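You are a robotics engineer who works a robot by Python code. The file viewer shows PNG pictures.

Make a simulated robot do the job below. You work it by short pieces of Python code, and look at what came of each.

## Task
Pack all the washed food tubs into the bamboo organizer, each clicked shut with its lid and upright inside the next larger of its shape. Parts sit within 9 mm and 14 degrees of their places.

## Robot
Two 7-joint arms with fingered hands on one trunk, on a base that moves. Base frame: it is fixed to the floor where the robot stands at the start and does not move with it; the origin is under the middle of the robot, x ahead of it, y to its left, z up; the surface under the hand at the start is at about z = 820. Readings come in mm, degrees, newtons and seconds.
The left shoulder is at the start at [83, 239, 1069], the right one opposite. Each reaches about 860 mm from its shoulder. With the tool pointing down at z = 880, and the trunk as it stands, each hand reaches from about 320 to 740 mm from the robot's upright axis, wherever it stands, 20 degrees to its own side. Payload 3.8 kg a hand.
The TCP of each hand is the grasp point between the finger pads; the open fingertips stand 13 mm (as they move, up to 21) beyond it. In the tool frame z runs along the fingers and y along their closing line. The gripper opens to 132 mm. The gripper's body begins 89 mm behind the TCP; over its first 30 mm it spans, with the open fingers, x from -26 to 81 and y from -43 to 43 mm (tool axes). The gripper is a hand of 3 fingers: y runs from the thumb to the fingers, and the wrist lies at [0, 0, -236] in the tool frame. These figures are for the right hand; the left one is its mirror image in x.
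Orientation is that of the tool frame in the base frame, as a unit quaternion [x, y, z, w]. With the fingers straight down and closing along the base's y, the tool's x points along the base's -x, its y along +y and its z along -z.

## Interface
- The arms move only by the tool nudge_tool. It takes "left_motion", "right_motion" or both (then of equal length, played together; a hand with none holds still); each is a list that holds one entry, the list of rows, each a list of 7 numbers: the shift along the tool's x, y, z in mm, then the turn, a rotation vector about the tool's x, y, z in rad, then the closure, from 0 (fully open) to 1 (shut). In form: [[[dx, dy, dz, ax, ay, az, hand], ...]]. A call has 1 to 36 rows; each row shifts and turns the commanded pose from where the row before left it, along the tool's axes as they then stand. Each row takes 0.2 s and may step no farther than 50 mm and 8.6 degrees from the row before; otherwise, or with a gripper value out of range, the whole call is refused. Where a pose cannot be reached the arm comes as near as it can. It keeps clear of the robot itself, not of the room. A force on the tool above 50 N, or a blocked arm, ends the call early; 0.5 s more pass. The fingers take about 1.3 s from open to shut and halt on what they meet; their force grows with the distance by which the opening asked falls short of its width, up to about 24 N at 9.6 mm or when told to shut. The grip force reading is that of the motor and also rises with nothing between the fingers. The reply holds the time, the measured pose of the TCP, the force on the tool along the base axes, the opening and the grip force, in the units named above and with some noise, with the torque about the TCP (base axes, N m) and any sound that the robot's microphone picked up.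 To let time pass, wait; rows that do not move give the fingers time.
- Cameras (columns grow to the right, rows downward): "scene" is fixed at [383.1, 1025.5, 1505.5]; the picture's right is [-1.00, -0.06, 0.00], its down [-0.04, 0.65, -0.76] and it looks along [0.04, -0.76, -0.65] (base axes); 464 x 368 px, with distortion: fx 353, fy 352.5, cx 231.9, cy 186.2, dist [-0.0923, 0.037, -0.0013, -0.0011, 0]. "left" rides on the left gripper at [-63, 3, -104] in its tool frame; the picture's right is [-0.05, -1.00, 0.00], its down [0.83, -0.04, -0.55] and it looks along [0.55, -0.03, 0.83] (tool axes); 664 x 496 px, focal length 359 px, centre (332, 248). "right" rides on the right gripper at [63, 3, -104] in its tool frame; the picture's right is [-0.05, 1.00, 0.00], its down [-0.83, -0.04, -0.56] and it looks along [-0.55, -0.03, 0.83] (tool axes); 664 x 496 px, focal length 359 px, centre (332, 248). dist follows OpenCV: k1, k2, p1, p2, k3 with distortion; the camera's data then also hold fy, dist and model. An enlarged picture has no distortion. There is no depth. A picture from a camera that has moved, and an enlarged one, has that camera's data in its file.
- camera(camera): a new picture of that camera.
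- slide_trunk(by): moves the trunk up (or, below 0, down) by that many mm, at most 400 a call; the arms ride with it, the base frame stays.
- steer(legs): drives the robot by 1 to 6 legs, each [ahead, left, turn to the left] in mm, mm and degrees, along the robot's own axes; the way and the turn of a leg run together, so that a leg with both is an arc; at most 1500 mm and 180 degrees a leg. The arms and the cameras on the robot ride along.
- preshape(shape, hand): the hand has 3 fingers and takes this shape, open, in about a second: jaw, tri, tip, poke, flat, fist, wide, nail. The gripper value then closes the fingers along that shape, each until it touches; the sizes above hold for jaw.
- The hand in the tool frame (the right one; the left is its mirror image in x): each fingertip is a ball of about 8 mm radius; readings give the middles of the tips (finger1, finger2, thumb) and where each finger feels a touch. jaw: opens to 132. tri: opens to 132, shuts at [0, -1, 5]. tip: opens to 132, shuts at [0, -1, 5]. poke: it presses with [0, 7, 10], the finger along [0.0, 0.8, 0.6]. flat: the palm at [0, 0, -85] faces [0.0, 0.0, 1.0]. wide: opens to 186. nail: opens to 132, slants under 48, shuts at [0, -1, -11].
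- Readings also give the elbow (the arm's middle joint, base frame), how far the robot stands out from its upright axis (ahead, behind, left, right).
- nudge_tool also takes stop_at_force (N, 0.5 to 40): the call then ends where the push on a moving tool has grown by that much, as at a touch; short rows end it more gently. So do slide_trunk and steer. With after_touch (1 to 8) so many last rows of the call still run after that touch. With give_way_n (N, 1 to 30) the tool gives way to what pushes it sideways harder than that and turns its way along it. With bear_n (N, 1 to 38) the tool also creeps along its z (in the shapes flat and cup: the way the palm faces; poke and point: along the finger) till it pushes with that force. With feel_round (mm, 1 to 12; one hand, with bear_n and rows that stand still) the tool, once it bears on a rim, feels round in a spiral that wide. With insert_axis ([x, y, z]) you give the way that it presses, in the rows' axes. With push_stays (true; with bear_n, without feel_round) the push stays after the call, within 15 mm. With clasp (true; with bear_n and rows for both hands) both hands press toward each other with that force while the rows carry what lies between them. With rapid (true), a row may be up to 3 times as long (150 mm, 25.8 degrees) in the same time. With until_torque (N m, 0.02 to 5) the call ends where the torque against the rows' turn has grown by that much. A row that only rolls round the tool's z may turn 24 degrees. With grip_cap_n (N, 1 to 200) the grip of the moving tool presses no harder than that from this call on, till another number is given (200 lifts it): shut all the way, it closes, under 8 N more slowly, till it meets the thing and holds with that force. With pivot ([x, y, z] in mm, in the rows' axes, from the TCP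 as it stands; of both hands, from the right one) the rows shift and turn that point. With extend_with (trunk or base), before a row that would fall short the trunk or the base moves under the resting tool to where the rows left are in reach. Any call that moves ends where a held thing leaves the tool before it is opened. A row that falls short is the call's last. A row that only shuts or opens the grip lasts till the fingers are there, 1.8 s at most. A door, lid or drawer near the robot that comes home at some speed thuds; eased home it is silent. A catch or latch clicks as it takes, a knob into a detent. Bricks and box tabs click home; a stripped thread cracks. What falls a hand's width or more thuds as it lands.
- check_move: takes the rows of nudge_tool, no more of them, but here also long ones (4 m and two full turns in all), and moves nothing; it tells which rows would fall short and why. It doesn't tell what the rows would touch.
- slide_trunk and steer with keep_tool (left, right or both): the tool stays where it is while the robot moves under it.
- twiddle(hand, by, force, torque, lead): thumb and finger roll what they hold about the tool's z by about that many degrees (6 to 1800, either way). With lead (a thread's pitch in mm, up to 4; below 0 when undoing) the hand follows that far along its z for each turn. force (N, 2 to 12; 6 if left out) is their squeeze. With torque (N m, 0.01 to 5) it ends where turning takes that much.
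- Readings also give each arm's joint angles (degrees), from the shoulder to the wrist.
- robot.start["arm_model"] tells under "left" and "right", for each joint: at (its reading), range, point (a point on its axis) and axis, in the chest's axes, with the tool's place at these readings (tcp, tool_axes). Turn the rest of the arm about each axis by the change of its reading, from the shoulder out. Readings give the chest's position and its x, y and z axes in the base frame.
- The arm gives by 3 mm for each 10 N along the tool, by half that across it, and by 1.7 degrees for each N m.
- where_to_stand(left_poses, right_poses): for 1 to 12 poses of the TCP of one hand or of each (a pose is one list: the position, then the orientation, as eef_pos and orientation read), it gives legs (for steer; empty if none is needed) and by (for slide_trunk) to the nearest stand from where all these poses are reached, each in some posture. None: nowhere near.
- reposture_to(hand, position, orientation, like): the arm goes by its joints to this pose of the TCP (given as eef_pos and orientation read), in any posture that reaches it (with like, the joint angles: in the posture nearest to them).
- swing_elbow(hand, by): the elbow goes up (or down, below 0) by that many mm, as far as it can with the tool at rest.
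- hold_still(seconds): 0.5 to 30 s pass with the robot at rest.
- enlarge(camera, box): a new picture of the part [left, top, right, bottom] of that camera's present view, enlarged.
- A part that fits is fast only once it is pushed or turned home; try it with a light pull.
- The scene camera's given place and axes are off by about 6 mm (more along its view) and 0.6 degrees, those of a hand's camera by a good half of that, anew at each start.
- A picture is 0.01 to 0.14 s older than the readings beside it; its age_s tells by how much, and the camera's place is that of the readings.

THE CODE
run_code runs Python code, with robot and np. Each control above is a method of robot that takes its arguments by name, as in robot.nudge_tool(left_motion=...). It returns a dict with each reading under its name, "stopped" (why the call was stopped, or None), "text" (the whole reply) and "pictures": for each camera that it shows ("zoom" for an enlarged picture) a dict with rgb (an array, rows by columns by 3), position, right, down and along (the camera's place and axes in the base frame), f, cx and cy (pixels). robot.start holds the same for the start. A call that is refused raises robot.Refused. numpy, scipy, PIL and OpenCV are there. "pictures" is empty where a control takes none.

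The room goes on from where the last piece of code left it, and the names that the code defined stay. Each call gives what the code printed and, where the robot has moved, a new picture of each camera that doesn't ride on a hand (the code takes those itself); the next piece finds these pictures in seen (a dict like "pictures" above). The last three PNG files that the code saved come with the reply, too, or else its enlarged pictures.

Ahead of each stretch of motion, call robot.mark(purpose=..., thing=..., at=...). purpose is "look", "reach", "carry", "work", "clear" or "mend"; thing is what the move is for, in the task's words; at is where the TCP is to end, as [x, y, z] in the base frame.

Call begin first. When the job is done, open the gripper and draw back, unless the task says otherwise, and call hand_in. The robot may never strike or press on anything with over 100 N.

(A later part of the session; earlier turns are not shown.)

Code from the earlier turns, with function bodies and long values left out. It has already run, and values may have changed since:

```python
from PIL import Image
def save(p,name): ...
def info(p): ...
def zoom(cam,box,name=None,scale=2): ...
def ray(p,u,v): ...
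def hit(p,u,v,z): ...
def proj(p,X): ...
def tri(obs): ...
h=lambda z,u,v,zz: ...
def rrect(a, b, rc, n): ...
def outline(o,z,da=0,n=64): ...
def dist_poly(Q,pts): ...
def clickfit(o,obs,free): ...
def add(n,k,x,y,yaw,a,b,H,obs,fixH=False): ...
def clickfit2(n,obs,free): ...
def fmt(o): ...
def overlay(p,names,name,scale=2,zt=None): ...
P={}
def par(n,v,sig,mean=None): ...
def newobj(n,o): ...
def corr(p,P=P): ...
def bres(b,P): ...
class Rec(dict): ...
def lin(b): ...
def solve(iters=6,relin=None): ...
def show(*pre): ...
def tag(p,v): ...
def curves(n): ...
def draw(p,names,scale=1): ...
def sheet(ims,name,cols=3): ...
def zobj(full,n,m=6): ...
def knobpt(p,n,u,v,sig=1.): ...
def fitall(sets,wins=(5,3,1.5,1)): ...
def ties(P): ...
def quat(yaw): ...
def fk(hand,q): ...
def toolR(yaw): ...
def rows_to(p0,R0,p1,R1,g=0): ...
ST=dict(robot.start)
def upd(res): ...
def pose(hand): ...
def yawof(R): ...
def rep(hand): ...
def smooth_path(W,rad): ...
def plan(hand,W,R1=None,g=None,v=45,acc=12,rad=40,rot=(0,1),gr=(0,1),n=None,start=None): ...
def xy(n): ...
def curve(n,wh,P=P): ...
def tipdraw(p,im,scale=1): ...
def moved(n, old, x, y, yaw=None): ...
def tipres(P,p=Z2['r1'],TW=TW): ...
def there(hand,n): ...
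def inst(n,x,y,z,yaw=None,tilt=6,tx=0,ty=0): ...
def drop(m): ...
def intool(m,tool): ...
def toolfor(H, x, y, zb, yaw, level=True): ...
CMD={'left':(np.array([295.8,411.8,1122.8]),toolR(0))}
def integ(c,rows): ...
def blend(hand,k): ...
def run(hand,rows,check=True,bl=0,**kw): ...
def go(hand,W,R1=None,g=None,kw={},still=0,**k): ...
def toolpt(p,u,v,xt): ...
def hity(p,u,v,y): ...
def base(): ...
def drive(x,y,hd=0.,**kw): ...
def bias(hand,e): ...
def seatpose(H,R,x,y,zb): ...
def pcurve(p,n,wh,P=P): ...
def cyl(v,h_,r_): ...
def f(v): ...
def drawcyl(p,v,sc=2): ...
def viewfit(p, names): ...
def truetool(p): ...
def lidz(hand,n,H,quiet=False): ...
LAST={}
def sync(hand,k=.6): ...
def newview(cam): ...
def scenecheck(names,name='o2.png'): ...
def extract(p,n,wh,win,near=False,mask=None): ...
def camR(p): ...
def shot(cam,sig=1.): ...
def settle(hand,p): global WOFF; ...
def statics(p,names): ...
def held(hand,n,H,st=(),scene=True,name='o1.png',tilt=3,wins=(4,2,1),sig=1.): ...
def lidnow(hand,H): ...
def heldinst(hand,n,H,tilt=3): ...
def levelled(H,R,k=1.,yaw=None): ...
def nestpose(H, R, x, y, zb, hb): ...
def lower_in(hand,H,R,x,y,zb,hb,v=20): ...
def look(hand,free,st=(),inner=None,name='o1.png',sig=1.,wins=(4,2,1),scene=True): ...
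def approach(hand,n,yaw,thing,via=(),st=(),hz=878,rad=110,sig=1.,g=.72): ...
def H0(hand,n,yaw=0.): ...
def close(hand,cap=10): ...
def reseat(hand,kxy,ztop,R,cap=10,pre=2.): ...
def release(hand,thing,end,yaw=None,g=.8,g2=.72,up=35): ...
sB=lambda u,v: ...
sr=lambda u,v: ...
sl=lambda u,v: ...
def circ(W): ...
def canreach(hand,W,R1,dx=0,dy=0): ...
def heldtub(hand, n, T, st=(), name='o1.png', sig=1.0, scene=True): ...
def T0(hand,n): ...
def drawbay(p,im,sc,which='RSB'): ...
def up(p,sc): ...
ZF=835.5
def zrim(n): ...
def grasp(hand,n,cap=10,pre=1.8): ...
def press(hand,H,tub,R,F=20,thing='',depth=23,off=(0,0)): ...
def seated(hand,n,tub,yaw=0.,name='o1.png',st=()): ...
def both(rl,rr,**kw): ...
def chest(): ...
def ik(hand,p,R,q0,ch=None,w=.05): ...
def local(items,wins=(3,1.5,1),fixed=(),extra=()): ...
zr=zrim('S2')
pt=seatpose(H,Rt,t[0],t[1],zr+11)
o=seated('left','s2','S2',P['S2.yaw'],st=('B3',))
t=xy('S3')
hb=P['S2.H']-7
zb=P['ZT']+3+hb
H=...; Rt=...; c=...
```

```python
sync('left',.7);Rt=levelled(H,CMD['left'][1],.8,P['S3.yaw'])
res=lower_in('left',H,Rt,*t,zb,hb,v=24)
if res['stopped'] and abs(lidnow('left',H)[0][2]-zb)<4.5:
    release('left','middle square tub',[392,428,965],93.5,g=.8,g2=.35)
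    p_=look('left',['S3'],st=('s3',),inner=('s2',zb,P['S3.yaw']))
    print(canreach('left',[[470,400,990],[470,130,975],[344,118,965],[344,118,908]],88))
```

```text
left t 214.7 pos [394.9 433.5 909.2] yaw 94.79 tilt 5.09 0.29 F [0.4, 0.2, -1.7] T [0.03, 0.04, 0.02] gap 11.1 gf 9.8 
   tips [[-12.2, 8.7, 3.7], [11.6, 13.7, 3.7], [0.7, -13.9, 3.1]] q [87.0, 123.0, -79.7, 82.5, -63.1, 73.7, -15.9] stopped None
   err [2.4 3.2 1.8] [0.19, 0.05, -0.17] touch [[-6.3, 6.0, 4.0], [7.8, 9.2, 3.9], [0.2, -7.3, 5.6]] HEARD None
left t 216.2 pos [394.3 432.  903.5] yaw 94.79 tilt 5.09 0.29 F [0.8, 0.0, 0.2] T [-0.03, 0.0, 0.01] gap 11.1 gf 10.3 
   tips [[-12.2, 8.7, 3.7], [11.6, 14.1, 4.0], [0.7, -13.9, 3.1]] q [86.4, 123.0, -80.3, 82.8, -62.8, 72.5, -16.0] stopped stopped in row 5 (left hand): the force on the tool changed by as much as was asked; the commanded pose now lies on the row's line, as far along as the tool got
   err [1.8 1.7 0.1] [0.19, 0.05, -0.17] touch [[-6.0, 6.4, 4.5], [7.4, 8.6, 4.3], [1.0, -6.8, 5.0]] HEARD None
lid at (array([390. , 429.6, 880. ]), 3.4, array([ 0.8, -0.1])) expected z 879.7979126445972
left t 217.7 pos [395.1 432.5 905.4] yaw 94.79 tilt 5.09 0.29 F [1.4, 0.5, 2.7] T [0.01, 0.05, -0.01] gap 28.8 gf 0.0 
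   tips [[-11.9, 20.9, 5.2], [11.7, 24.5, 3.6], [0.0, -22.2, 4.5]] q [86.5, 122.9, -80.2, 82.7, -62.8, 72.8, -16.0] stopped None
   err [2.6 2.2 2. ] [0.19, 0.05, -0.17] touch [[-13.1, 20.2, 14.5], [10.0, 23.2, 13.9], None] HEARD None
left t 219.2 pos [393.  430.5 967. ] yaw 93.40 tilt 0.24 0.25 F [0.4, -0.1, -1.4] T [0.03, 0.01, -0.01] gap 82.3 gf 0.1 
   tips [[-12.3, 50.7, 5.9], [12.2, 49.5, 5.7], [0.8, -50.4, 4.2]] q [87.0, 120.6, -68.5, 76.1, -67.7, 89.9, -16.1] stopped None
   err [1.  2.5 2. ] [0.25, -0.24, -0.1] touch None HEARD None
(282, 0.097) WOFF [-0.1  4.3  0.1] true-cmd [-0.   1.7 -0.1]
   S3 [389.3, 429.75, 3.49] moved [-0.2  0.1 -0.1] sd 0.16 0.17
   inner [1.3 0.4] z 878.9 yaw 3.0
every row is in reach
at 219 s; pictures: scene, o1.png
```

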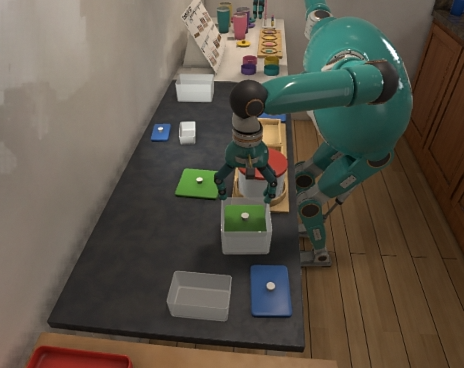

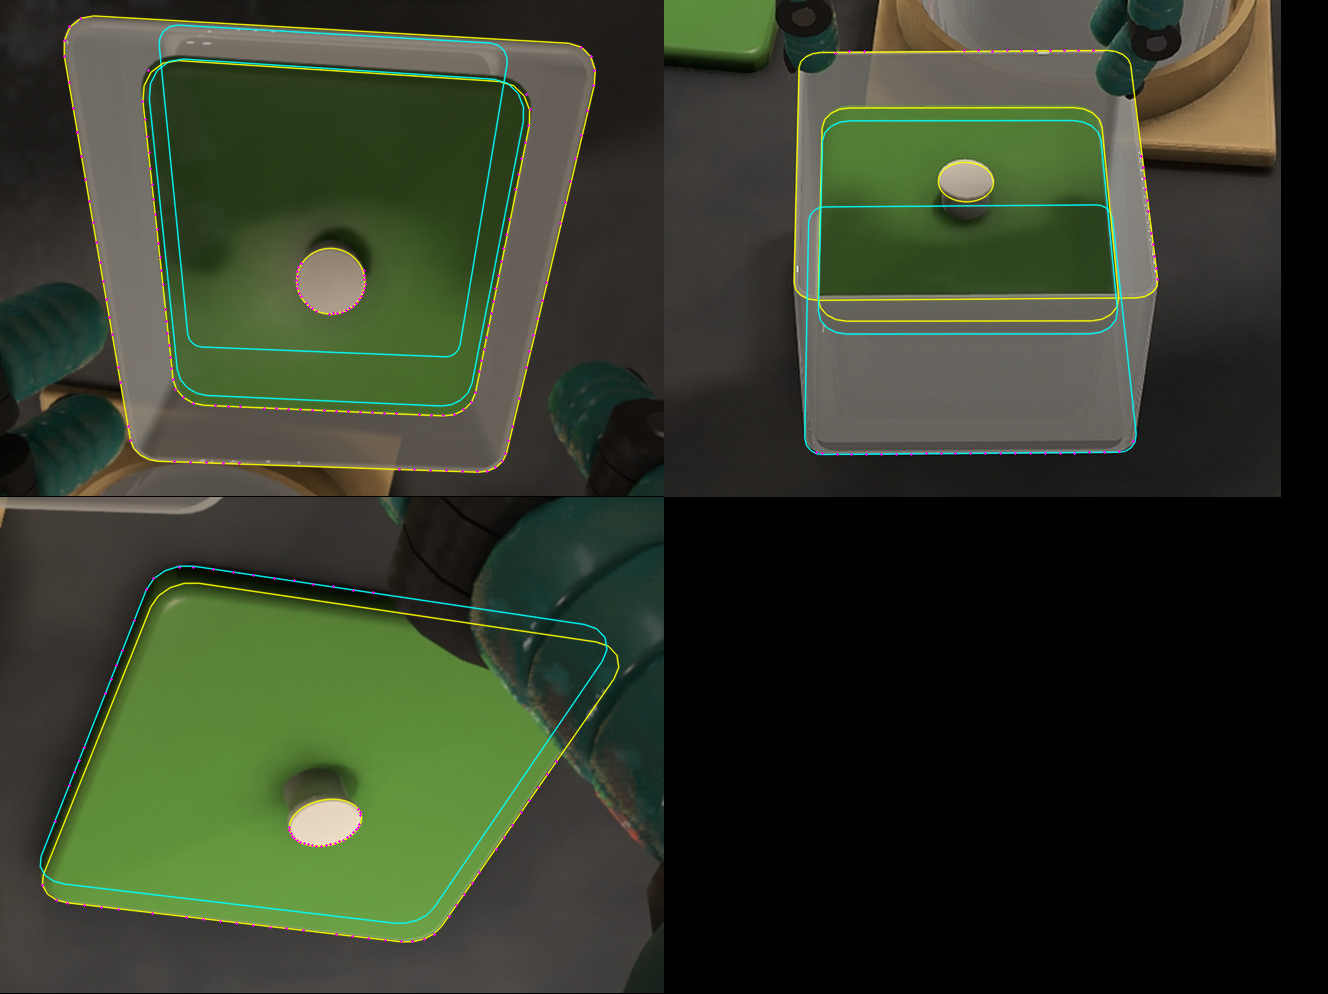

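```python
def bodygrasp(hand,n,yaw,thing,st,gopen=0.,cap=18,depth=9):
    sync(hand,.7);t=xy(n);zr=zrim(n)
    robot.mark(purpose='reach',thing=thing,at=[float(t[0]),float(t[1]),zr-depth])
    go(hand,[[*t,zr+22]],yaw,gopen,acc=5,v=14,still=2)
    p=look(hand,[n],st=st,name=None);sync(hand,.8);t=xy(n);R=CMD[hand][1];e=R.T@(p['tool'][0]-[*t,zr+22]);print('offset in tool',e,ST[hand+'_fingertips'])
    if abs(e[1])>4.5: raise RuntimeError('off')
    res=go(hand,[[*t,zr+14],[*t,zr-depth]],None,acc=3,v=5,rad=3,kw=dict(stop_at_force=5))
    if res['stopped']: raise RuntimeError('touched')
    close(hand,cap)
bodygrasp('left','S3',93.5,'largest square tub',('s3',))
robot.mark(purpose='carry',thing='largest square tub',at=[343.7,117.7,910])
T=T0('left','S3')
go('left',[CMD['left'][0]+[0,0,10]],None,acc=2.5,v=4,still=1)
T=heldtub('left','S3',T,st=('s3',))
```

```text
left t 220.7 pos [391.2 430.7 929.3] yaw 93.40 tilt 0.24 0.25 F [0.2, -0.7, 0.0] T [-0.03, -0.01, 0.02] gap 131.9 gf 0.0 
   tips [[-11.8, 73.5, 5.1], [12.2, 74.1, 4.9], [0.1, -75.4, 3.4]] q [84.4, 121.0, -73.0, 79.1, -65.5, 82.6, -16.1] stopped None
   err [1.9 0.9 0.3] [0.25, -0.24, -0.1] touch None HEARD None
(205, 0.121) WOFF [ 0.1  3.1 -0.5] true-cmd [ 0.2 -0.1 -1.3]
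   S3 [389.27, 429.89, 3.4] moved [-0.   0.1 -0.1] sd 0.15 0.18
offset in tool [ 0.3 -0.3  1.3] [[-11.8, 73.5, 5.1], [12.2, 74.1, 4.9], [0.1, -75.4, 3.4]]
left t 222.6 pos [391.2 432.3 898.3] yaw 93.40 tilt 0.24 0.25 F [-0.4, 0.0, 0.3] T [0.01, 0.02, -0.05] gap 131.8 gf 0.1 
   tips [[-11.8, 73.5, 5.1], [12.2, 74.1, 4.9], [0.1, -75.4, 3.4]] q [82.3, 120.4, -76.2, 80.5, -64.2, 77.1, -16.4] stopped None
   err [1.9 2.4 0.3] [0.25, -0.24, -0.1] touch None HEARD None
left t 224.8 pos [391.7 432.5 898.1] yaw 93.40 tilt 0.16 0.17 F [1.0, -0.3, 0.0] T [-0.02, 0.07, -0.02] gap 113.2 gf 18.0 
   tips [[-12.2, 64.8, 4.9], [12.6, 64.3, 5.9], [0.1, -65.0, 4.3]] q [82.3, 120.2, -76.1, 80.3, -64.3, 77.3, -16.4] stopped None
   err [2.4 2.6 0.1] [0.17, -0.16, -0.1] touch [[-12.6, 58.5, 5.1], [12.3, 58.1, 6.5], [0.1, -59.7, -0.9]] HEARD None
left t 226.2 pos [390.6 431.9 909. ] yaw 93.32 tilt 0.07 0.25 F [0.5, -0.1, -1.7] T [0.02, 0.0, 0.02] gap 113.1 gf 18.0 
   tips [[-12.2, 64.8, 4.9], [12.6, 64.3, 5.9], [0.1, -65.0, 4.3]] q [82.6, 120.6, -74.8, 79.9, -64.5, 79.1, -16.4] stopped None
   err [1.3 2.  1. ] [0.25, -0.07, -0.18] touch [[-11.5, 58.3, 5.0], [12.1, 58.1, 6.0], [-0.2, -59.6, -0.7]] HEARD None
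t 226.2 (178, 0.135) S3@50 x=389.12±0.3 y=429.60±0.4 z=832.62±0.4 yaw=3.48±0.2 tx=0.48±0.3 ty=0.11±0.3
   in tool [0.52, -0.02, 56.4] tips [[-12.2, 64.8, 4.9], [12.6, 64.3, 5.9], [0.1, -65.0, 4.3]] gf 18.0 true-cmd [-0.3 -0.  -1. ] WOFF [-0.5  1.9 -0.7]
at 226 s; pictures: scene, o1.png
```

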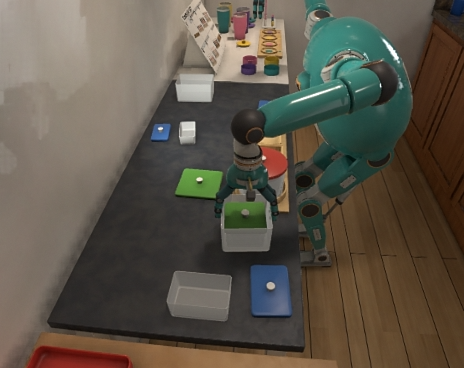

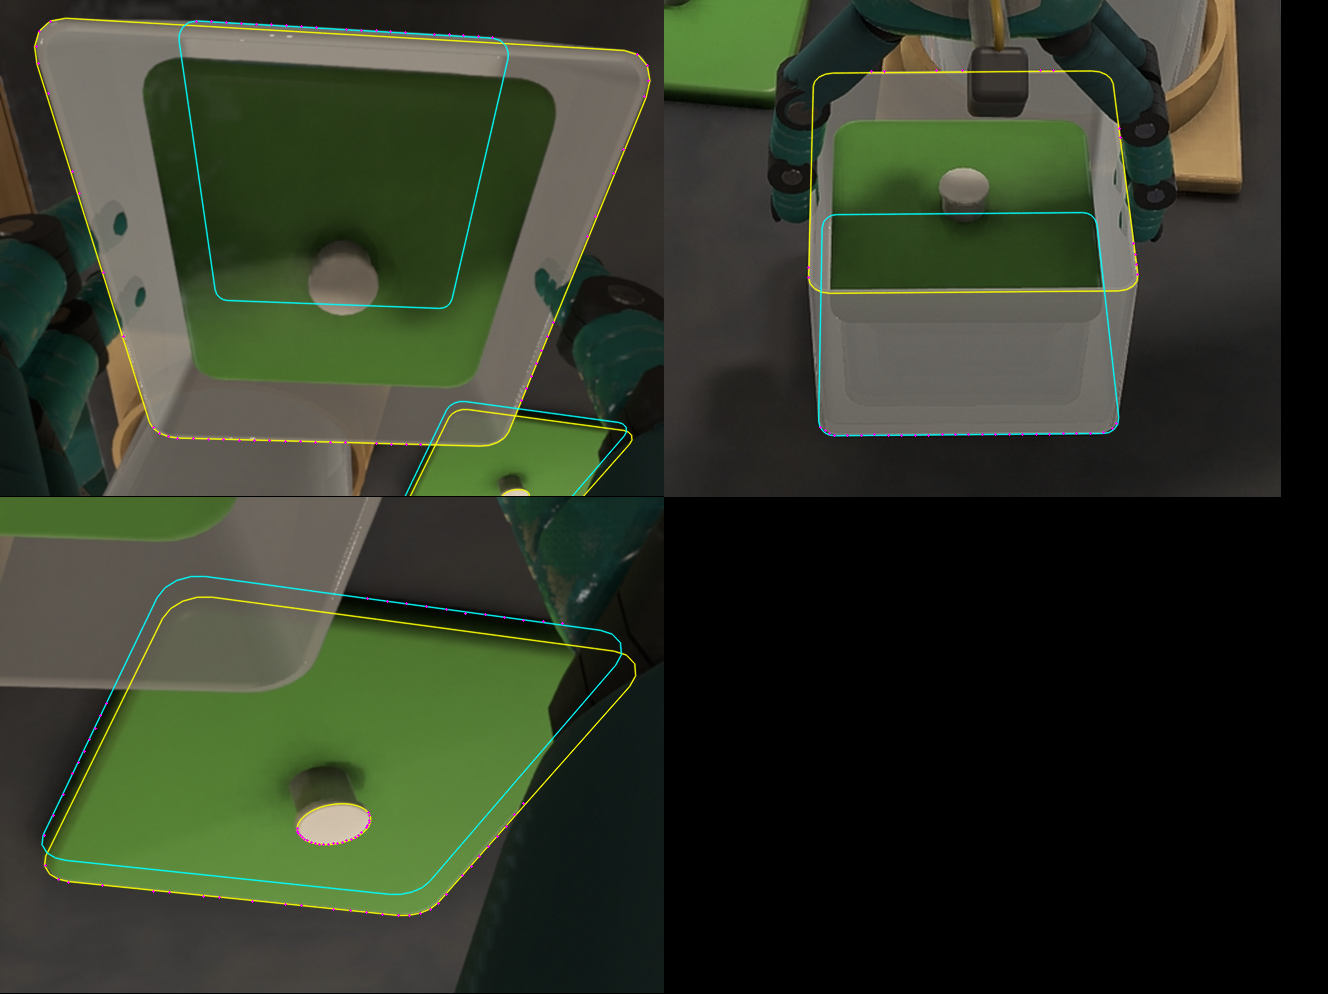

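```python
sync('left',.7);t=np.array([343.7,117.7]);Rt=levelled(T,CMD['left'][1],1.,-2.1);pa=seatpose(T,Rt,*t,868);c=CMD['left'][0];print(pa)
go('left',[[c[0]+10,c[1],950],[522,425,952],[522,pa[1]-6,952],[pa[0],pa[1],948],pa],Rt,acc=6,v=34,rad=[25,70,70,6])
T=heldtub('left','S3',T,st=('b3','B1','B3'),sig=2,name=None);print(lidnow('left',T),t)
p_=LAST['left'];m=heldinst('left','S3',T);s_=shot('scene');zs=zobj(s_,m,14)
Image.fromarray(drawbay(p_,draw(p_,[m,'b3','B1','B3'],1.5),1.5)).save('o1.png');Image.fromarray(drawbay(zs,draw(zs,[m],2),2,'S')).save('o2.png');drop(m)
```

```text
[343.5 118.5 942.4]
left t 231.1 pos [344.7 119.6 941.5] yaw 87.89 tilt 0.33 0.16 F [-1.2, -0.4, -2.2] T [0.0, 0.0, -0.03] gap 112.9 gf 17.8 
   tips [[-12.2, 64.8, 4.9], [12.6, 64.3, 5.9], [0.1, -65.0, 4.3]] q [96.6, 122.1, -57.4, 138.6, -65.4, 84.6, 41.2] stopped None
   err [ 1.2  1.1 -0.9] [0.41, -0.17, 0.15] touch [[-11.7, 57.4, 5.3], [12.0, 58.1, 6.4], [-0.1, -60.0, -0.8]] HEARD None
t 231.1 (174, 0.078) S3@51 x=343.46±0.3 y=118.61±0.5 z=867.44±0.4 yaw=-2.57±0.3 tx=-0.29±0.4 ty=0.03±0.3
   in tool [0.73, -0.26, 56.96] tips [[-12.2, 64.8, 4.9], [12.6, 64.3, 5.9], [0.1, -65.0, 4.3]] gf 17.8 true-cmd [-0.6  0.7  0. ] WOFF [-0.6  3.9  0.8]
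(array([343.5, 118.5, 867.4]), -2.57, array([0. , 0.3])) [343.7 117.7]
at 231 s; pictures: scene, o1.png, o2.png
```

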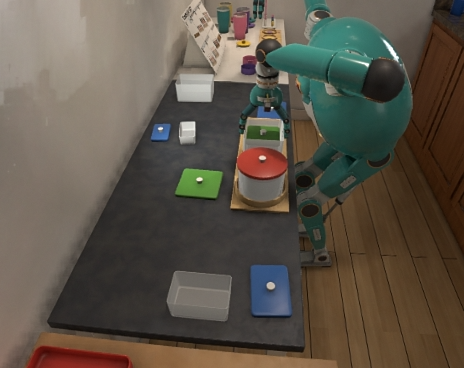

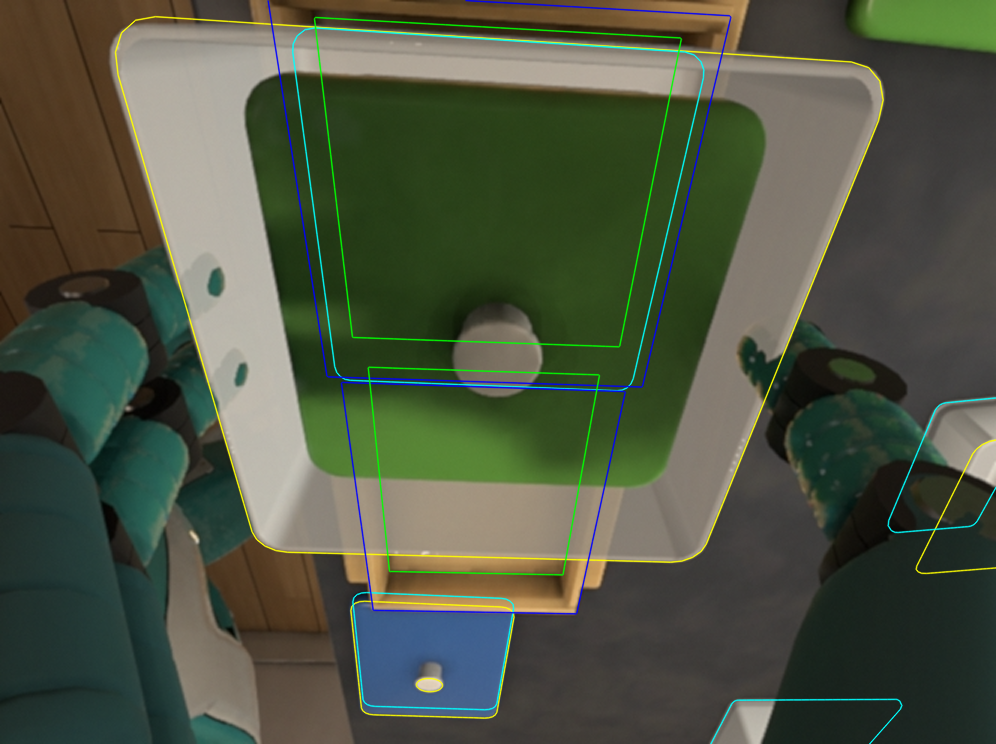

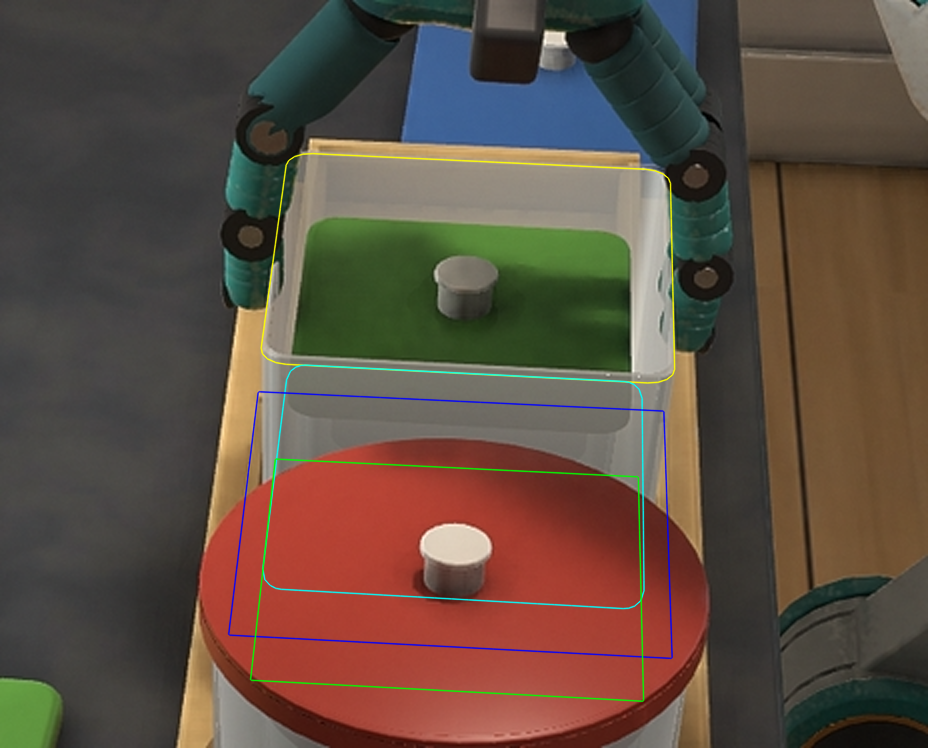

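```python
sync('left',.7);Rt=levelled(T,CMD['left'][1],1.,-2.1)
res=go('left',[seatpose(T,Rt,*t,861),seatpose(T,Rt,*t,ZF-6)],Rt,v=3.5,acc=2,rad=2,rot=(0,.2),kw=dict(stop_at_force=6))
c,yw,tl=lidnow('left',T);print(c,yw,tl)
if res['stopped'] and abs(c[2]-ZF)<2.5:
    par('S3.x',c[0],10);par('S3.y',c[1],10);par('S3.z',835.4,.3);par('S3.yaw',yw,10)
    release('left','largest square tub',[350,118,985],88,g=0.,g2=.2,up=32)
    p_=look('left',['S3'],st=('b3','B1'),inner=('s2',835.4+3+53.8,yw),sig=1.5)
```

```text
left t 234.0 pos [346.8 118.6 909.9] yaw 88.22 tilt 0.17 0.48 F [-0.2, -0.4, -1.3] T [-0.06, 0.06, 0.0] gap 112.1 gf 18.0 
   tips [[-12.2, 64.8, 4.9], [12.6, 64.3, 5.9], [0.1, -65.0, 4.3]] q [92.5, 121.1, -60.1, 140.5, -70.6, 79.6, 43.0] stopped stopped in row 12 (left hand): the force on the tool changed by as much as was asked; the commanded pose now lies on the row's line, as far along as the tool got
   err [3.7 0.6 0.1] [0.03, 0.18, -0.14] touch [[-11.8, 58.0, 5.1], [12.0, 57.9, 5.5], [0.0, -59.1, -1.1]] HEARD None
[345.4 117.9 835.8] -2.24 [ 0.2 -0. ]
left t 235.1 pos [346.9 118.6 909.9] yaw 88.22 tilt 0.25 0.56 F [0.6, 0.4, 0.4] T [0.01, 0.0, 0.0] gap 130.8 gf 0.0 
   tips [[-12.5, 73.9, 5.4], [12.1, 73.6, 4.8], [-0.3, -75.3, 4.6]] q [92.5, 121.2, -60.1, 140.6, -70.7, 79.5, 43.0] stopped None
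   err [3.8 0.6 0.1] [0.11, 0.1, -0.14] touch None HEARD None
left t 236.8 pos [353.2 117.3 985.5] yaw 88.06 tilt -0.15 0.49 F [0.2, 0.3, 0.3] T [0.0, 0.05, 0.01] gap 108.6 gf 1.7 
   tips [[-12.0, 62.2, 4.8], [11.9, 61.0, 4.7], [0.1, -63.0, 3.9]] q [97.9, 119.2, -49.6, 133.3, -60.2, 93.5, 42.0] stopped None
   err [ 3.2 -0.7  0.5] [0.49, 0.15, 0.06] touch None HEARD None
(261, 0.062) WOFF [-0.9  3.6  0.6] true-cmd [ 0.9 -1.1  0.7]
   S3 [344.27, 118.04, -1.68] moved [-1.1  0.1  0.6] sd 0.47 0.32
   inner [1.3 0.2] z 891.3 yaw -2.1
at 237 s; pictures: scene, o1.png
```

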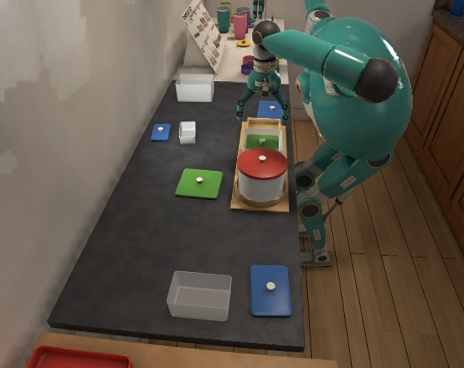

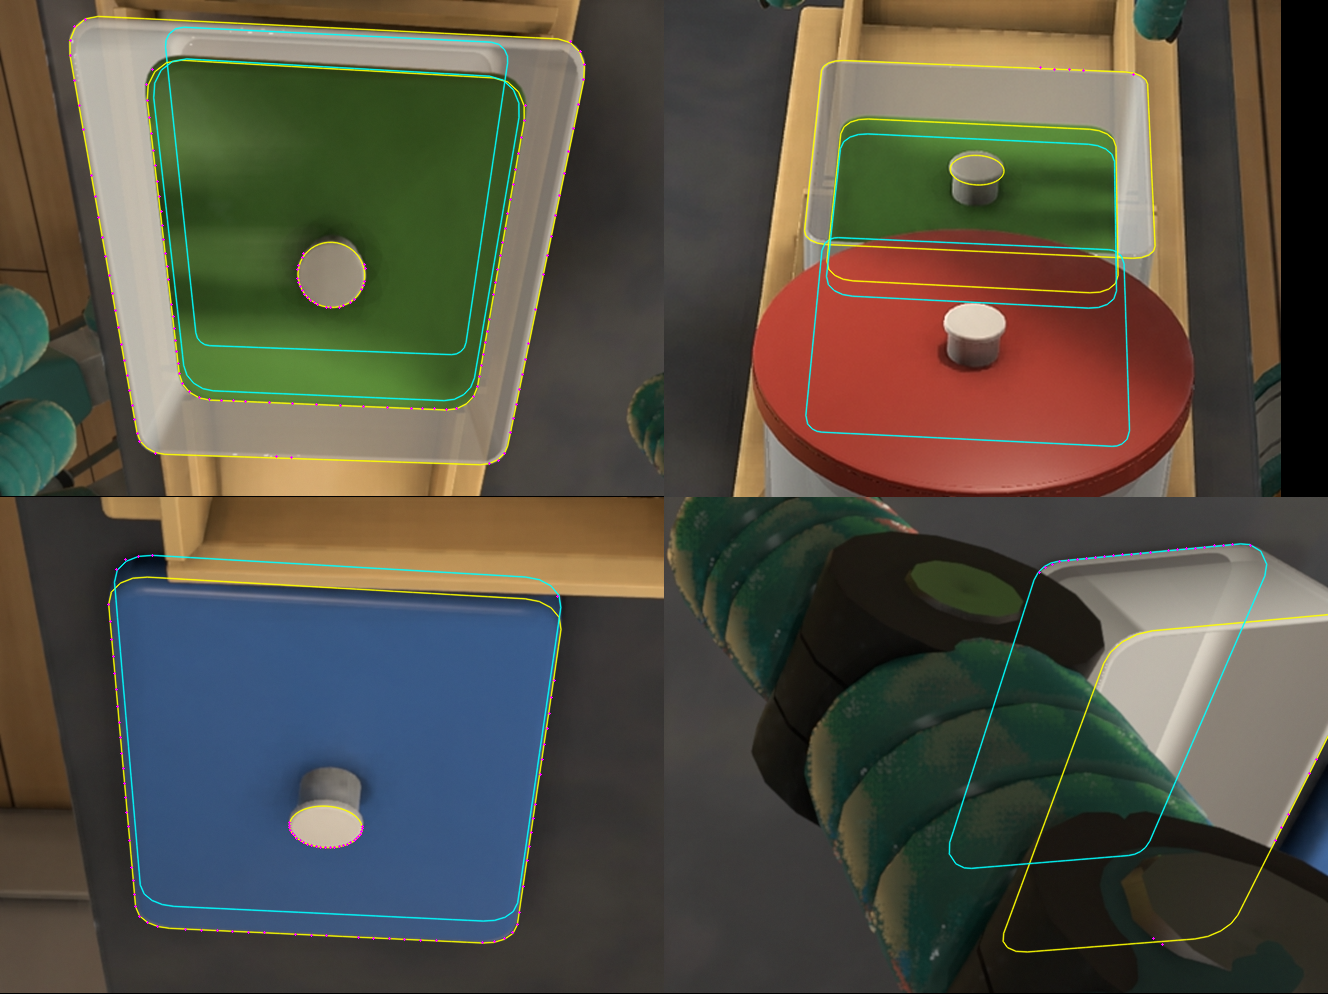

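```python
sync('left')
p_=approach('left','s3',86,'largest square lid',via=[[500,150,985]],st=('B1','b1'),sig=1.5,rad=80)
grasp('left','s3')
H=H0('left','s3',P['s3.yaw']);H=(np.array([-.5,2.6,2.6]),H[1])
t=xy('S3');zr=zrim('S3');Rt=levelled(H,CMD['left'][1],0,P['S3.yaw']);pt=seatpose(H,Rt,t[0],t[1],zr+12)
robot.mark(purpose='carry',thing='largest square lid',at=[t[0],t[1],zr+15]);c=CMD['left'][0]
go('left',[[c[0],c[1],900],[525,112,965],[pt[0],pt[1]-2,pt[2]+12],pt],Rt,acc=8,v=36,rad=[35,55,12])
H=held('left','s3',H,st=('b3','B1','B3'),sig=1.5);print(lidnow('left',H),t,P['S3.yaw'],zr)
```

```text
left t 239.3 pos [530.5 233.8 879. ] yaw 86.03 tilt -0.16 0.17 F [0.0, -0.1, -0.8] T [-0.03, 0.02, 0.03] gap 38.3 gf 6.6 
   tips [[-12.5, 26.9, 4.6], [12.4, 27.1, 4.5], [0.4, -26.9, 4.4]] q [84.3, 95.3, -56.3, 90.8, -81.6, 88.3, 14.2] stopped None
   err [1.1 2.1 1. ] [0.17, 0.16, 0.03] touch None HEARD None
(192, 0.064) WOFF [-0.5  3.8 -0. ] true-cmd [0.3 0.6 0.2]
   s3 [529.53, 231.43, -4.8] moved [ 0.1 -0.3 -0.1] sd 0.11 0.15
left t 240.5 pos [531.8 232.1 850.4] yaw 86.03 tilt -0.07 0.25 F [-0.5, 0.0, 0.5] T [0.01, 0.01, 0.02] gap 29.4 gf 0.1 
   tips [[-12.0, 21.6, 4.6], [12.2, 21.5, 4.9], [-0.2, -22.7, 3.5]] q [81.5, 94.3, -57.3, 91.3, -82.8, 84.5, 14.7] stopped None
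   err [1.3 1.4 1.1] [0.25, 0.07, 0.03] touch None HEARD None
knob check 31 0.44849190293624047 true-target [-0.5  0.2 -0.1]
left t 242.3 pos [531.5 232.6 843.2] yaw 86.03 tilt -0.16 0.17 F [0.2, 0.1, 1.1] T [-0.05, 0.0, 0.0] gap 29.5 gf 0.1 
   tips [[-12.0, 21.6, 4.6], [12.2, 21.5, 4.9], [-0.2, -22.7, 3.5]] q [80.8, 94.2, -57.4, 91.4, -83.0, 83.8, 14.8] stopped stopped in row 6 (left hand): the force on the tool changed by as much as was asked; the commanded pose now lies on the row's line, as far along as the tool got
   err [0.8 1.9 0. ] [0.17, 0.16, 0.03] touch [None, [14.3, 21.0, 14.0], None] HEARD None
left t 243.9 pos [531.9 232.6 843.4] yaw 86.03 tilt -0.16 0.17 F [-0.9, 0.1, 4.1] T [-0.03, 0.07, -0.01] gap 11.2 gf 6.8 
   tips [[-11.7, 4.1, 5.0], [12.7, 7.5, 4.6], [-1.0, -22.0, 4.2]] q [80.8, 94.1, -57.3, 91.2, -83.0, 83.8, 14.6] stopped None
   err [1.2 1.9 2. ] [0.17, 0.16, 0.03] touch [[-8.6, 2.4, 7.7], [12.1, 5.0, 12.2], [0.8, -14.8, 4.9]] HEARD None
left t 244.5 pos [532.7 232.3 844.8] yaw 86.03 tilt 0.09 0.24 F [0.6, 0.6, 2.3] T [-0.03, -0.06, 0.01] gap 10.6 gf 9.6 
   tips [[-12.1, 3.8, 4.7], [12.7, 7.5, 4.6], [0.2, -19.8, 3.6]] q [80.8, 94.1, -57.3, 91.2, -83.1, 83.6, 14.7] stopped None
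   err [2.  1.6 3.4] [0.24, -0.09, 0.03] touch [[-6.8, 0.8, 3.9], [9.7, 4.6, 7.0], [0.6, -16.3, 5.6]] HEARD None
left t 247.8 pos [348.3 117.3 952.8] yaw 89.19 tilt 0.17 0.49 F [0.8, 0.8, -0.3] T [-0.03, 0.0, 0.04] gap 9.3 gf 10.5 
   tips [[-12.1, 3.8, 4.7], [12.2, 8.4, 4.7], [0.9, -19.2, 4.1]] q [91.1, 121.4, -50.6, 137.2, -63.8, 85.7, 42.6] stopped None
   err [ 1.4 -0.3  0.8] [0.49, -0.17, 0.04] touch [[-6.7, 2.1, 5.1], [7.8, 3.8, 5.1], [1.0, -12.8, 5.2]] HEARD None
t 247.8 (245, 0.09) s3@54 x=349.20±0.2 y=118.16±0.4 z=932.88±0.3 yaw=-2.04±0.2 tx=1.61±0.1 ty=1.06±0.2
   in tool [-0.21, -2.91, 2.97] tips [[-12.1, 3.8, 4.7], [12.2, 8.4, 4.7], [0.9, -19.2, 4.1]] gf 10.5 true-cmd [-0.6  0.4  1.8] WOFF [-0.2  4.7  2. ]
(array([348.9, 118.7, 932.9]), -2.03, array([ 1.1, -1.6])) [344.3 118. ] -1.6760855377586932 919.4498380915632
at 248 s; pictures: scene, o1.png
```

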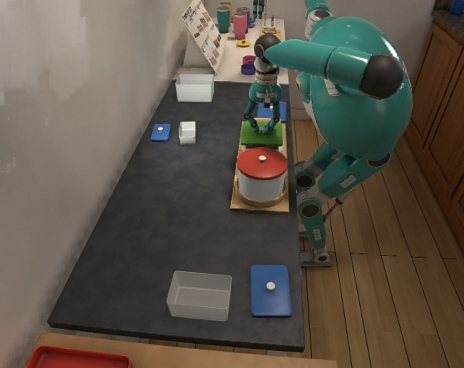

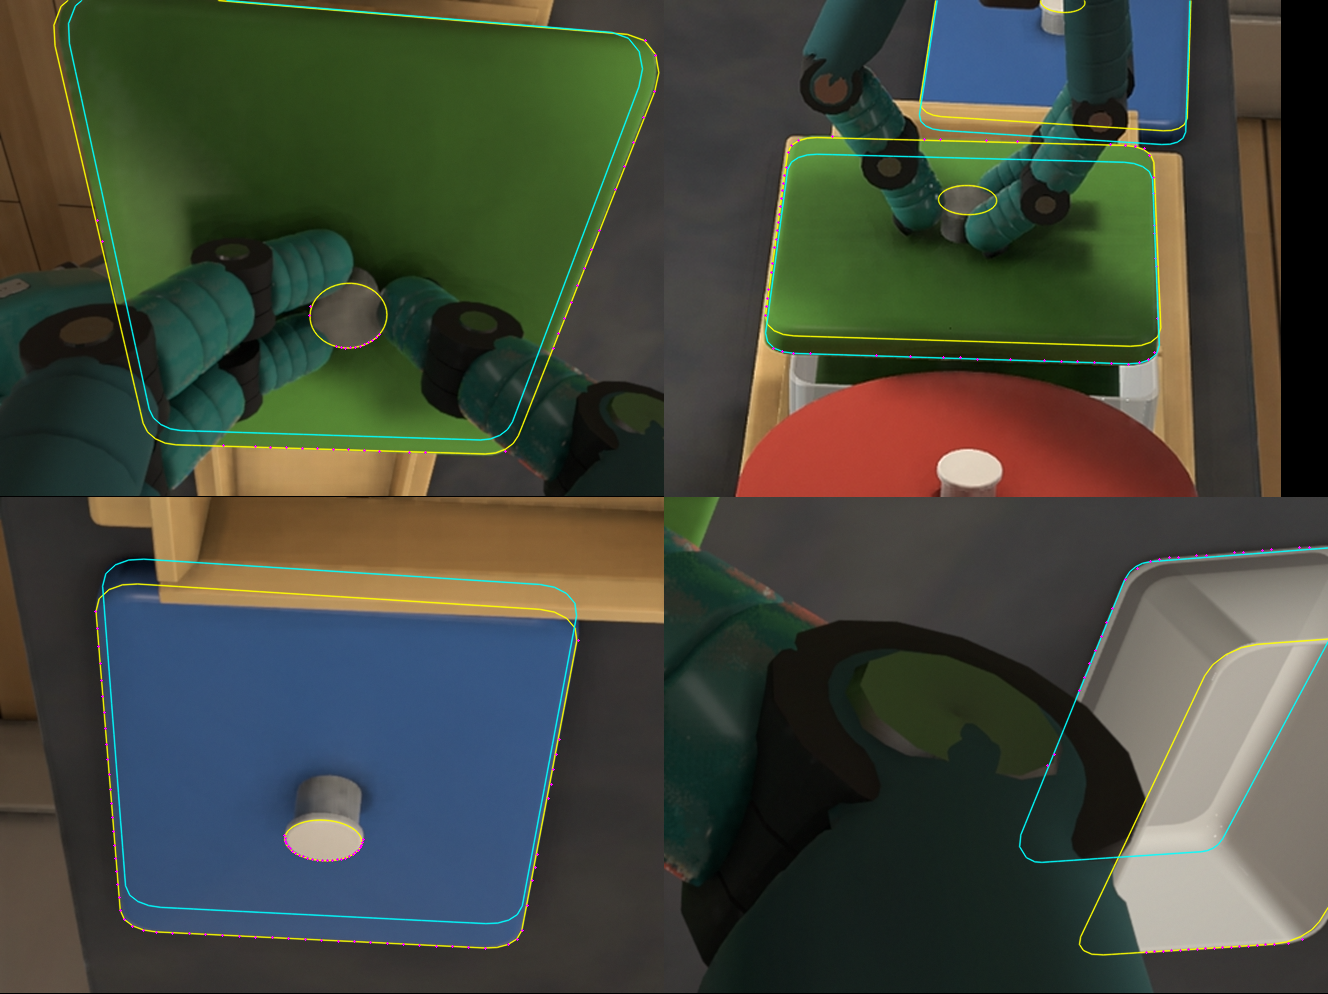

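```python
sync('left',.7);Rt=levelled(H,CMD['left'][1],.5,P['S3.yaw']-.1)
res=press('left',H,'S3',Rt,thing='largest square lid',F=19)
o=seated('left','s3','S3',P['S3.yaw'],st=('b3','B1'))
```

```text
left t 251.2 pos [343.5 118.9 932.7] yaw 89.03 tilt 0.65 -0.01 F [-0.2, 0.1, 3.8] T [-0.06, 0.01, -0.01] gap 10.5 gf 9.5 
   tips [[-12.1, 2.3, 5.2], [11.5, 7.1, 4.8], [0.3, -19.7, 3.1]] q [88.9, 123.2, -53.2, 139.5, -66.1, 80.6, 41.8] stopped stopped in row 15 (left hand): the force on the tool changed by as much as was asked; the commanded pose now lies on the row's line, as far along as the tool got
   err [2.  1.2 0. ] [0.56, -0.04, -0.43] touch [[-6.0, 1.6, 3.8], [9.3, 4.1, 7.8], [0.7, -12.3, 3.2]] HEARD snap
lid (array([344.2, 120.1, 912.8]), -2.2, array([ 0.6, -1.1])) rim [344.3 118. ] 919.4498380915632
s3@55 x=345.71±0.2 y=117.44±0.5 z=912.29±0.4 yaw=-2.33±0.2 tx=0.47±0.2 ty=0.02±0.2
  tub [344.3 118. ] -1.6760855377586932 rim-lid 7.2 in tool [ 0.1 -3.5  3. ] (231, 0.073)
at 251 s; pictures: scene, o1.png
```

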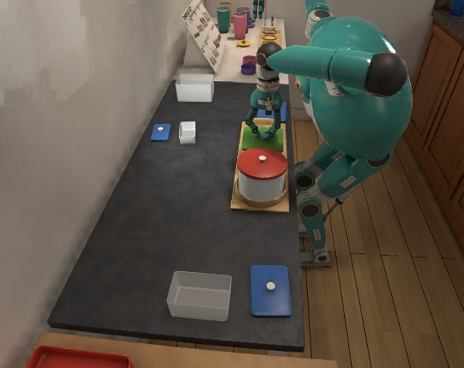

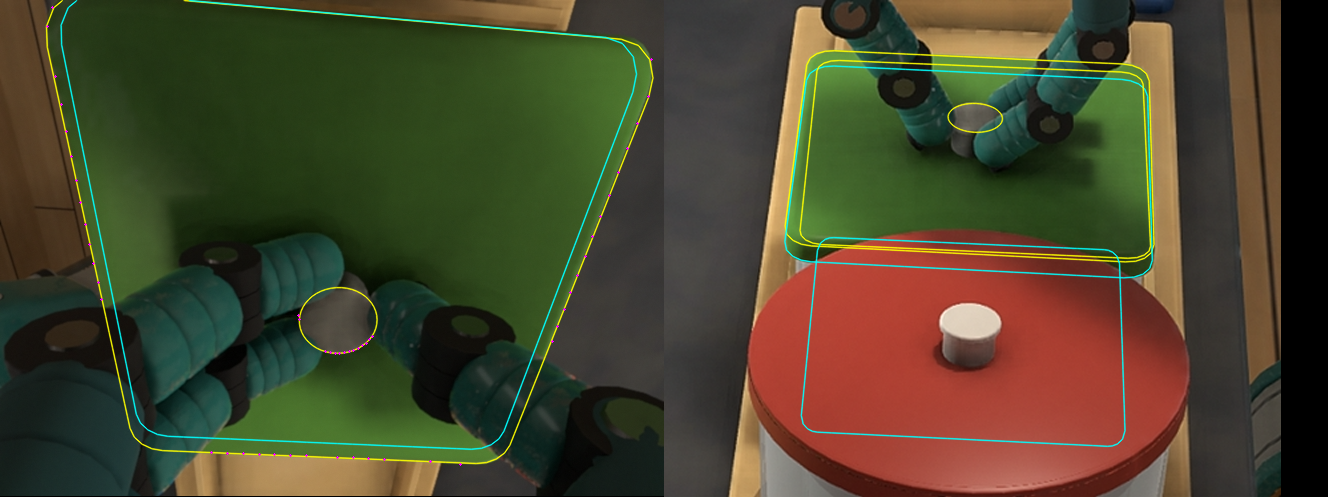

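```python
sync('left',.6)
robot.mark(purpose='clear',thing='largest square lid',at=[350,110,975])
run('left',[[0,0,-.8,0,0,0,.73]])
c=CMD['left'][0];t=xy('b1')
robot.mark(purpose='reach',thing='smallest oblong lid',at=[t[0],t[1],845])
go('left',[c+[3,0,45],[520,30,965],[t[0]-12,t[1]+4,928],[t[0],t[1],878]],185,.72,rad=[25,110,50],rot=(.08,.88))
p_=look('left',['b1'],st=('B1',),sig=2)
grasp('left','b1')
H=H0('left','b1',P['b1.yaw']);H=(np.array([-.5,2.,2.6]),H[1])
H=held('left','b1',H,name=None)
t=xy('B1');zr=zrim('B1');Rt=levelled(H,CMD['left'][1],0,P['B1.yaw']);pt=seatpose(H,Rt,t[0],t[1],zr+12)
robot.mark(purpose='carry',thing='smallest oblong lid',at=[t[0],t[1],zr+15]);c=CMD['left'][0]
go('left',[[c[0],c[1],pt[2]+8],[pt[0],pt[1],pt[2]+8],pt],Rt,acc=7,v=30,rad=[28,8])
H=held('left','b1',H,st=('B1',),sig=1.5);print(lidnow('left',H),t,P['B1.yaw'],zr)
```

```text
left t 253.1 pos [343.8 118.7 933.7] yaw 89.03 tilt 0.49 -0.00 F [-0.8, 1.2, 2.2] T [-0.04, 0.1, -0.03] gap 37.7 gf 0.0 
   tips [[-12.3, 25.6, 4.6], [12.4, 29.4, 5.1], [-1.1, -26.9, 3.8]] q [88.9, 123.2, -53.1, 139.4, -65.9, 80.7, 41.8] stopped None
   err [ 1.9  1.  -0.1] [0.56, 0.13, -0.43] touch [[-11.6, 25.2, 14.9], [11.1, 28.8, 14.7], None] HEARD None
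left t 257.2 pos [705.1 -45.7 874.5] yaw -174.84 tilt 0.10 0.23 F [0.3, -0.1, -0.8] T [-0.02, 0.01, 0.03] gap 36.5 gf 0.2 
   tips [[-12.2, 25.9, 6.1], [11.3, 26.6, 5.2], [0.4, -28.3, 4.2]] q [109.8, 42.1, -65.5, 48.3, -95.4, 95.3, 124.8] stopped None
   err [-0.   0.6 -3.5] [0.23, -0.1, 0.16] touch None HEARD None
(177, 0.071) WOFF [-4.   3.9 -0.2] true-cmd [-1.4  0.9 -3.3]
   b1 [705.17, -46.66, 94.92] moved [ 0.1 -0.4 -0. ] sd 0.10 0.21
left t 258.7 pos [708.1 -46.2 849.5] yaw -174.96 tilt 0.10 0.23 F [-0.3, 0.1, 0.7] T [0.01, 0.01, 0.02] gap 26.5 gf 0.1 
   tips [[-12.3, 21.3, 4.9], [12.0, 22.0, 5.8], [0.2, -22.8, 4.5]] q [107.9, 40.7, -66.1, 46.5, -96.1, 92.8, 123.7] stopped None
   err [ 2.4 -0.6  0.2] [0.23, -0.1, 0.04] touch None HEARD None
knob check 31 0.8019073044432258 true-target [ 1.9  0.3 -0.5]
left t 260.4 pos [708.2 -45.6 843.4] yaw -174.84 tilt 0.10 0.35 F [0.3, 0.7, -0.1] T [0.0, 0.01, -0.02] gap 30.0 gf 0.0 
   tips [[-12.3, 21.3, 4.9], [11.8, 22.5, 5.3], [0.2, -22.8, 4.5]] q [107.4, 40.8, -66.1, 46.9, -96.2, 92.4, 123.9] stopped stopped in row 6 (left hand): the force on the tool changed by as much as was asked; the commanded pose now lies on the row's line, as far along as the tool got
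   err [ 3.1  0.1 -0.4] [0.35, -0.1, 0.16] touch None HEARD None
left t 262.0 pos [708.3 -46.  843.4] yaw -174.84 tilt 0.10 0.23 F [-0.1, -0.5, 3.4] T [0.02, -0.01, 0.0] gap 12.1 gf 9.7 
   tips [[-12.5, 7.2, 4.8], [11.7, 7.1, 4.9], [0.1, -21.4, 4.0]] q [107.3, 40.9, -66.1, 46.9, -96.2, 92.3, 123.9] stopped None
   err [ 3.2 -0.3  1.4] [0.23, -0.1, 0.16] touch [[-9.8, 4.1, 10.4], [10.1, 3.8, 10.2], [0.6, -19.9, 10.4]] HEARD None
t 262.0 (83, 0.058) b1@56 x=705.32±0.5 y=-41.95±1.9 z=822.17±1.2 yaw=95.09±0.2 tx=0.31±0.2 ty=-0.05±0.7
   in tool [-1.7, -2.62, 2.54] tips [[-12.5, 7.2, 4.8], [11.7, 7.1, 4.9], [0.1, -21.4, 4.0]] gf 9.7 true-cmd [2.1 1.3 0.7] WOFF [-4.6  3.8 -0.6]
left t 264.4 pos [605.9 -30.6 890.1] yaw -172.43 tilt -0.03 0.46 F [-0.1, -0.3, -0.3] T [0.01, -0.01, 0.04] gap 11.2 gf 10.1 
   tips [[-12.5, 7.2, 4.8], [12.5, 6.4, 4.8], [0.5, -19.7, 3.2]] q [102.9, 60.0, -61.4, 86.3, -90.5, 98.0, 146.8] stopped None
   err [ 0.2 -0.7  0.6] [0.46, 0.03, 0.15] touch [[-7.4, 2.5, 5.2], [7.9, 2.1, 3.6], [-0.3, -12.4, 3.9]] HEARD None
t 264.4 (143, 0.06) b1@57 x=603.51±0.3 y=-25.93±0.9 z=869.60±0.6 yaw=97.61±0.2 tx=1.02±0.2 ty=-0.56±0.4
   in tool [-1.48, -3.08, 2.79] tips [[-12.5, 7.2, 4.8], [12.5, 6.4, 4.8], [0.5, -19.7, 3.2]] gf 10.1 true-cmd [-0.3  1.1  0.9] WOFF [-5.   3.8 -0.3]
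(array([603.7, -25.6, 869.6]), 97.61, array([-0.6, -1. ])) [603.7 -27.5] 97.34635072005288 856.9618366290463
at 264 s; pictures: scene, o1.png
```

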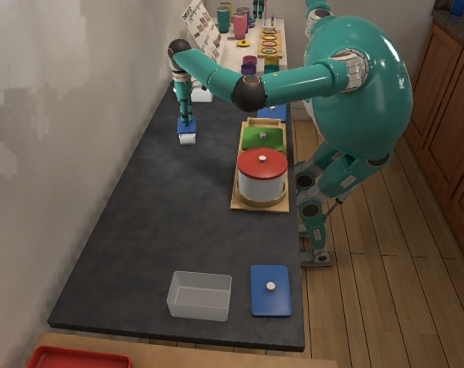

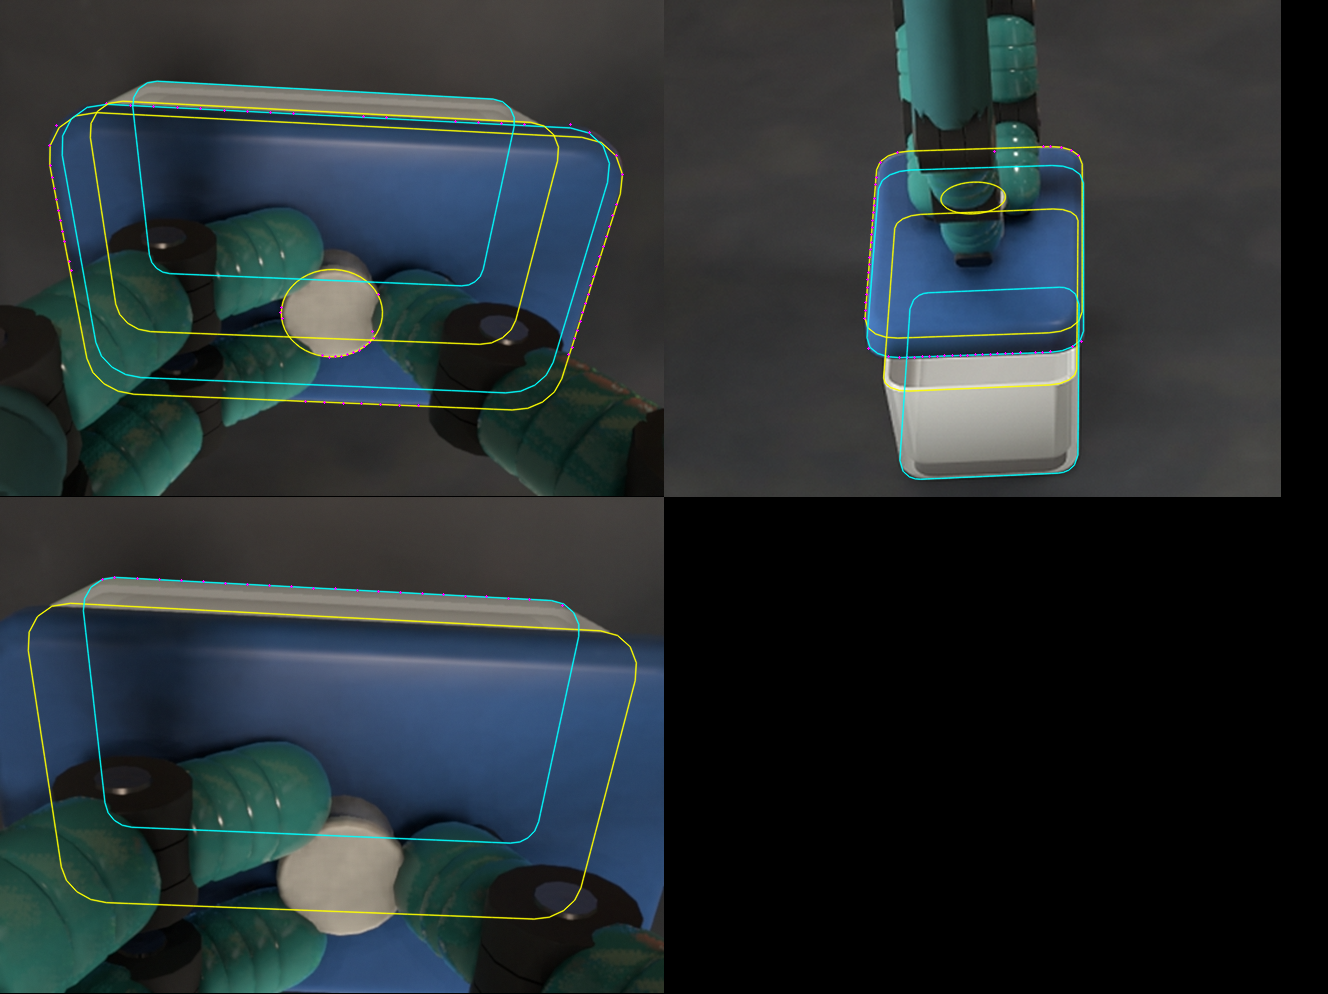

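```python
sync('left',.7);Rt=levelled(H,CMD['left'][1],.5,P['B1.yaw'])
res=press('left',H,'B1',Rt,thing='smallest oblong lid',F=19)
o=seated('left','b1','B1',P['B1.yaw'])
```

```text
left t 267.9 pos [609.7 -31.2 869.6] yaw -172.43 tilt 0.21 0.36 F [-0.7, 0.6, 3.1] T [0.1, 0.03, -0.02] gap 13.7 gf 10.1 
   tips [[-12.4, 5.4, 4.3], [12.2, 6.1, 3.8], [0.5, -19.7, 3.2]] q [101.2, 59.3, -62.0, 86.0, -92.1, 96.0, 146.4] stopped stopped in row 15 (left hand): the force on the tool changed by as much as was asked; the commanded pose now lies on the row's line, as far along as the tool got
   err [ 4.3 -0.8 -0. ] [0.64, -0.5, 0.26] touch [[-7.7, 2.3, 4.8], [7.2, 2.1, 2.8], [-0.2, -15.6, 5.9]] HEARD snap
lid (array([607.6, -26.2, 849.1]), 97.61, array([-0.8, -0.9])) rim [603.7 -27.5] 856.9618366290463
b1@58 x=606.71±0.4 y=-26.87±1.6 z=849.95±1.0 yaw=97.34±0.2 tx=0.26±0.2 ty=-0.06±0.4
  tub [603.7 -27.5] 97.34635072005288 rim-lid 7.0 in tool [-1.4 -3.8  2.2] (115, 0.057)
at 268 s; pictures: scene, o1.png
```

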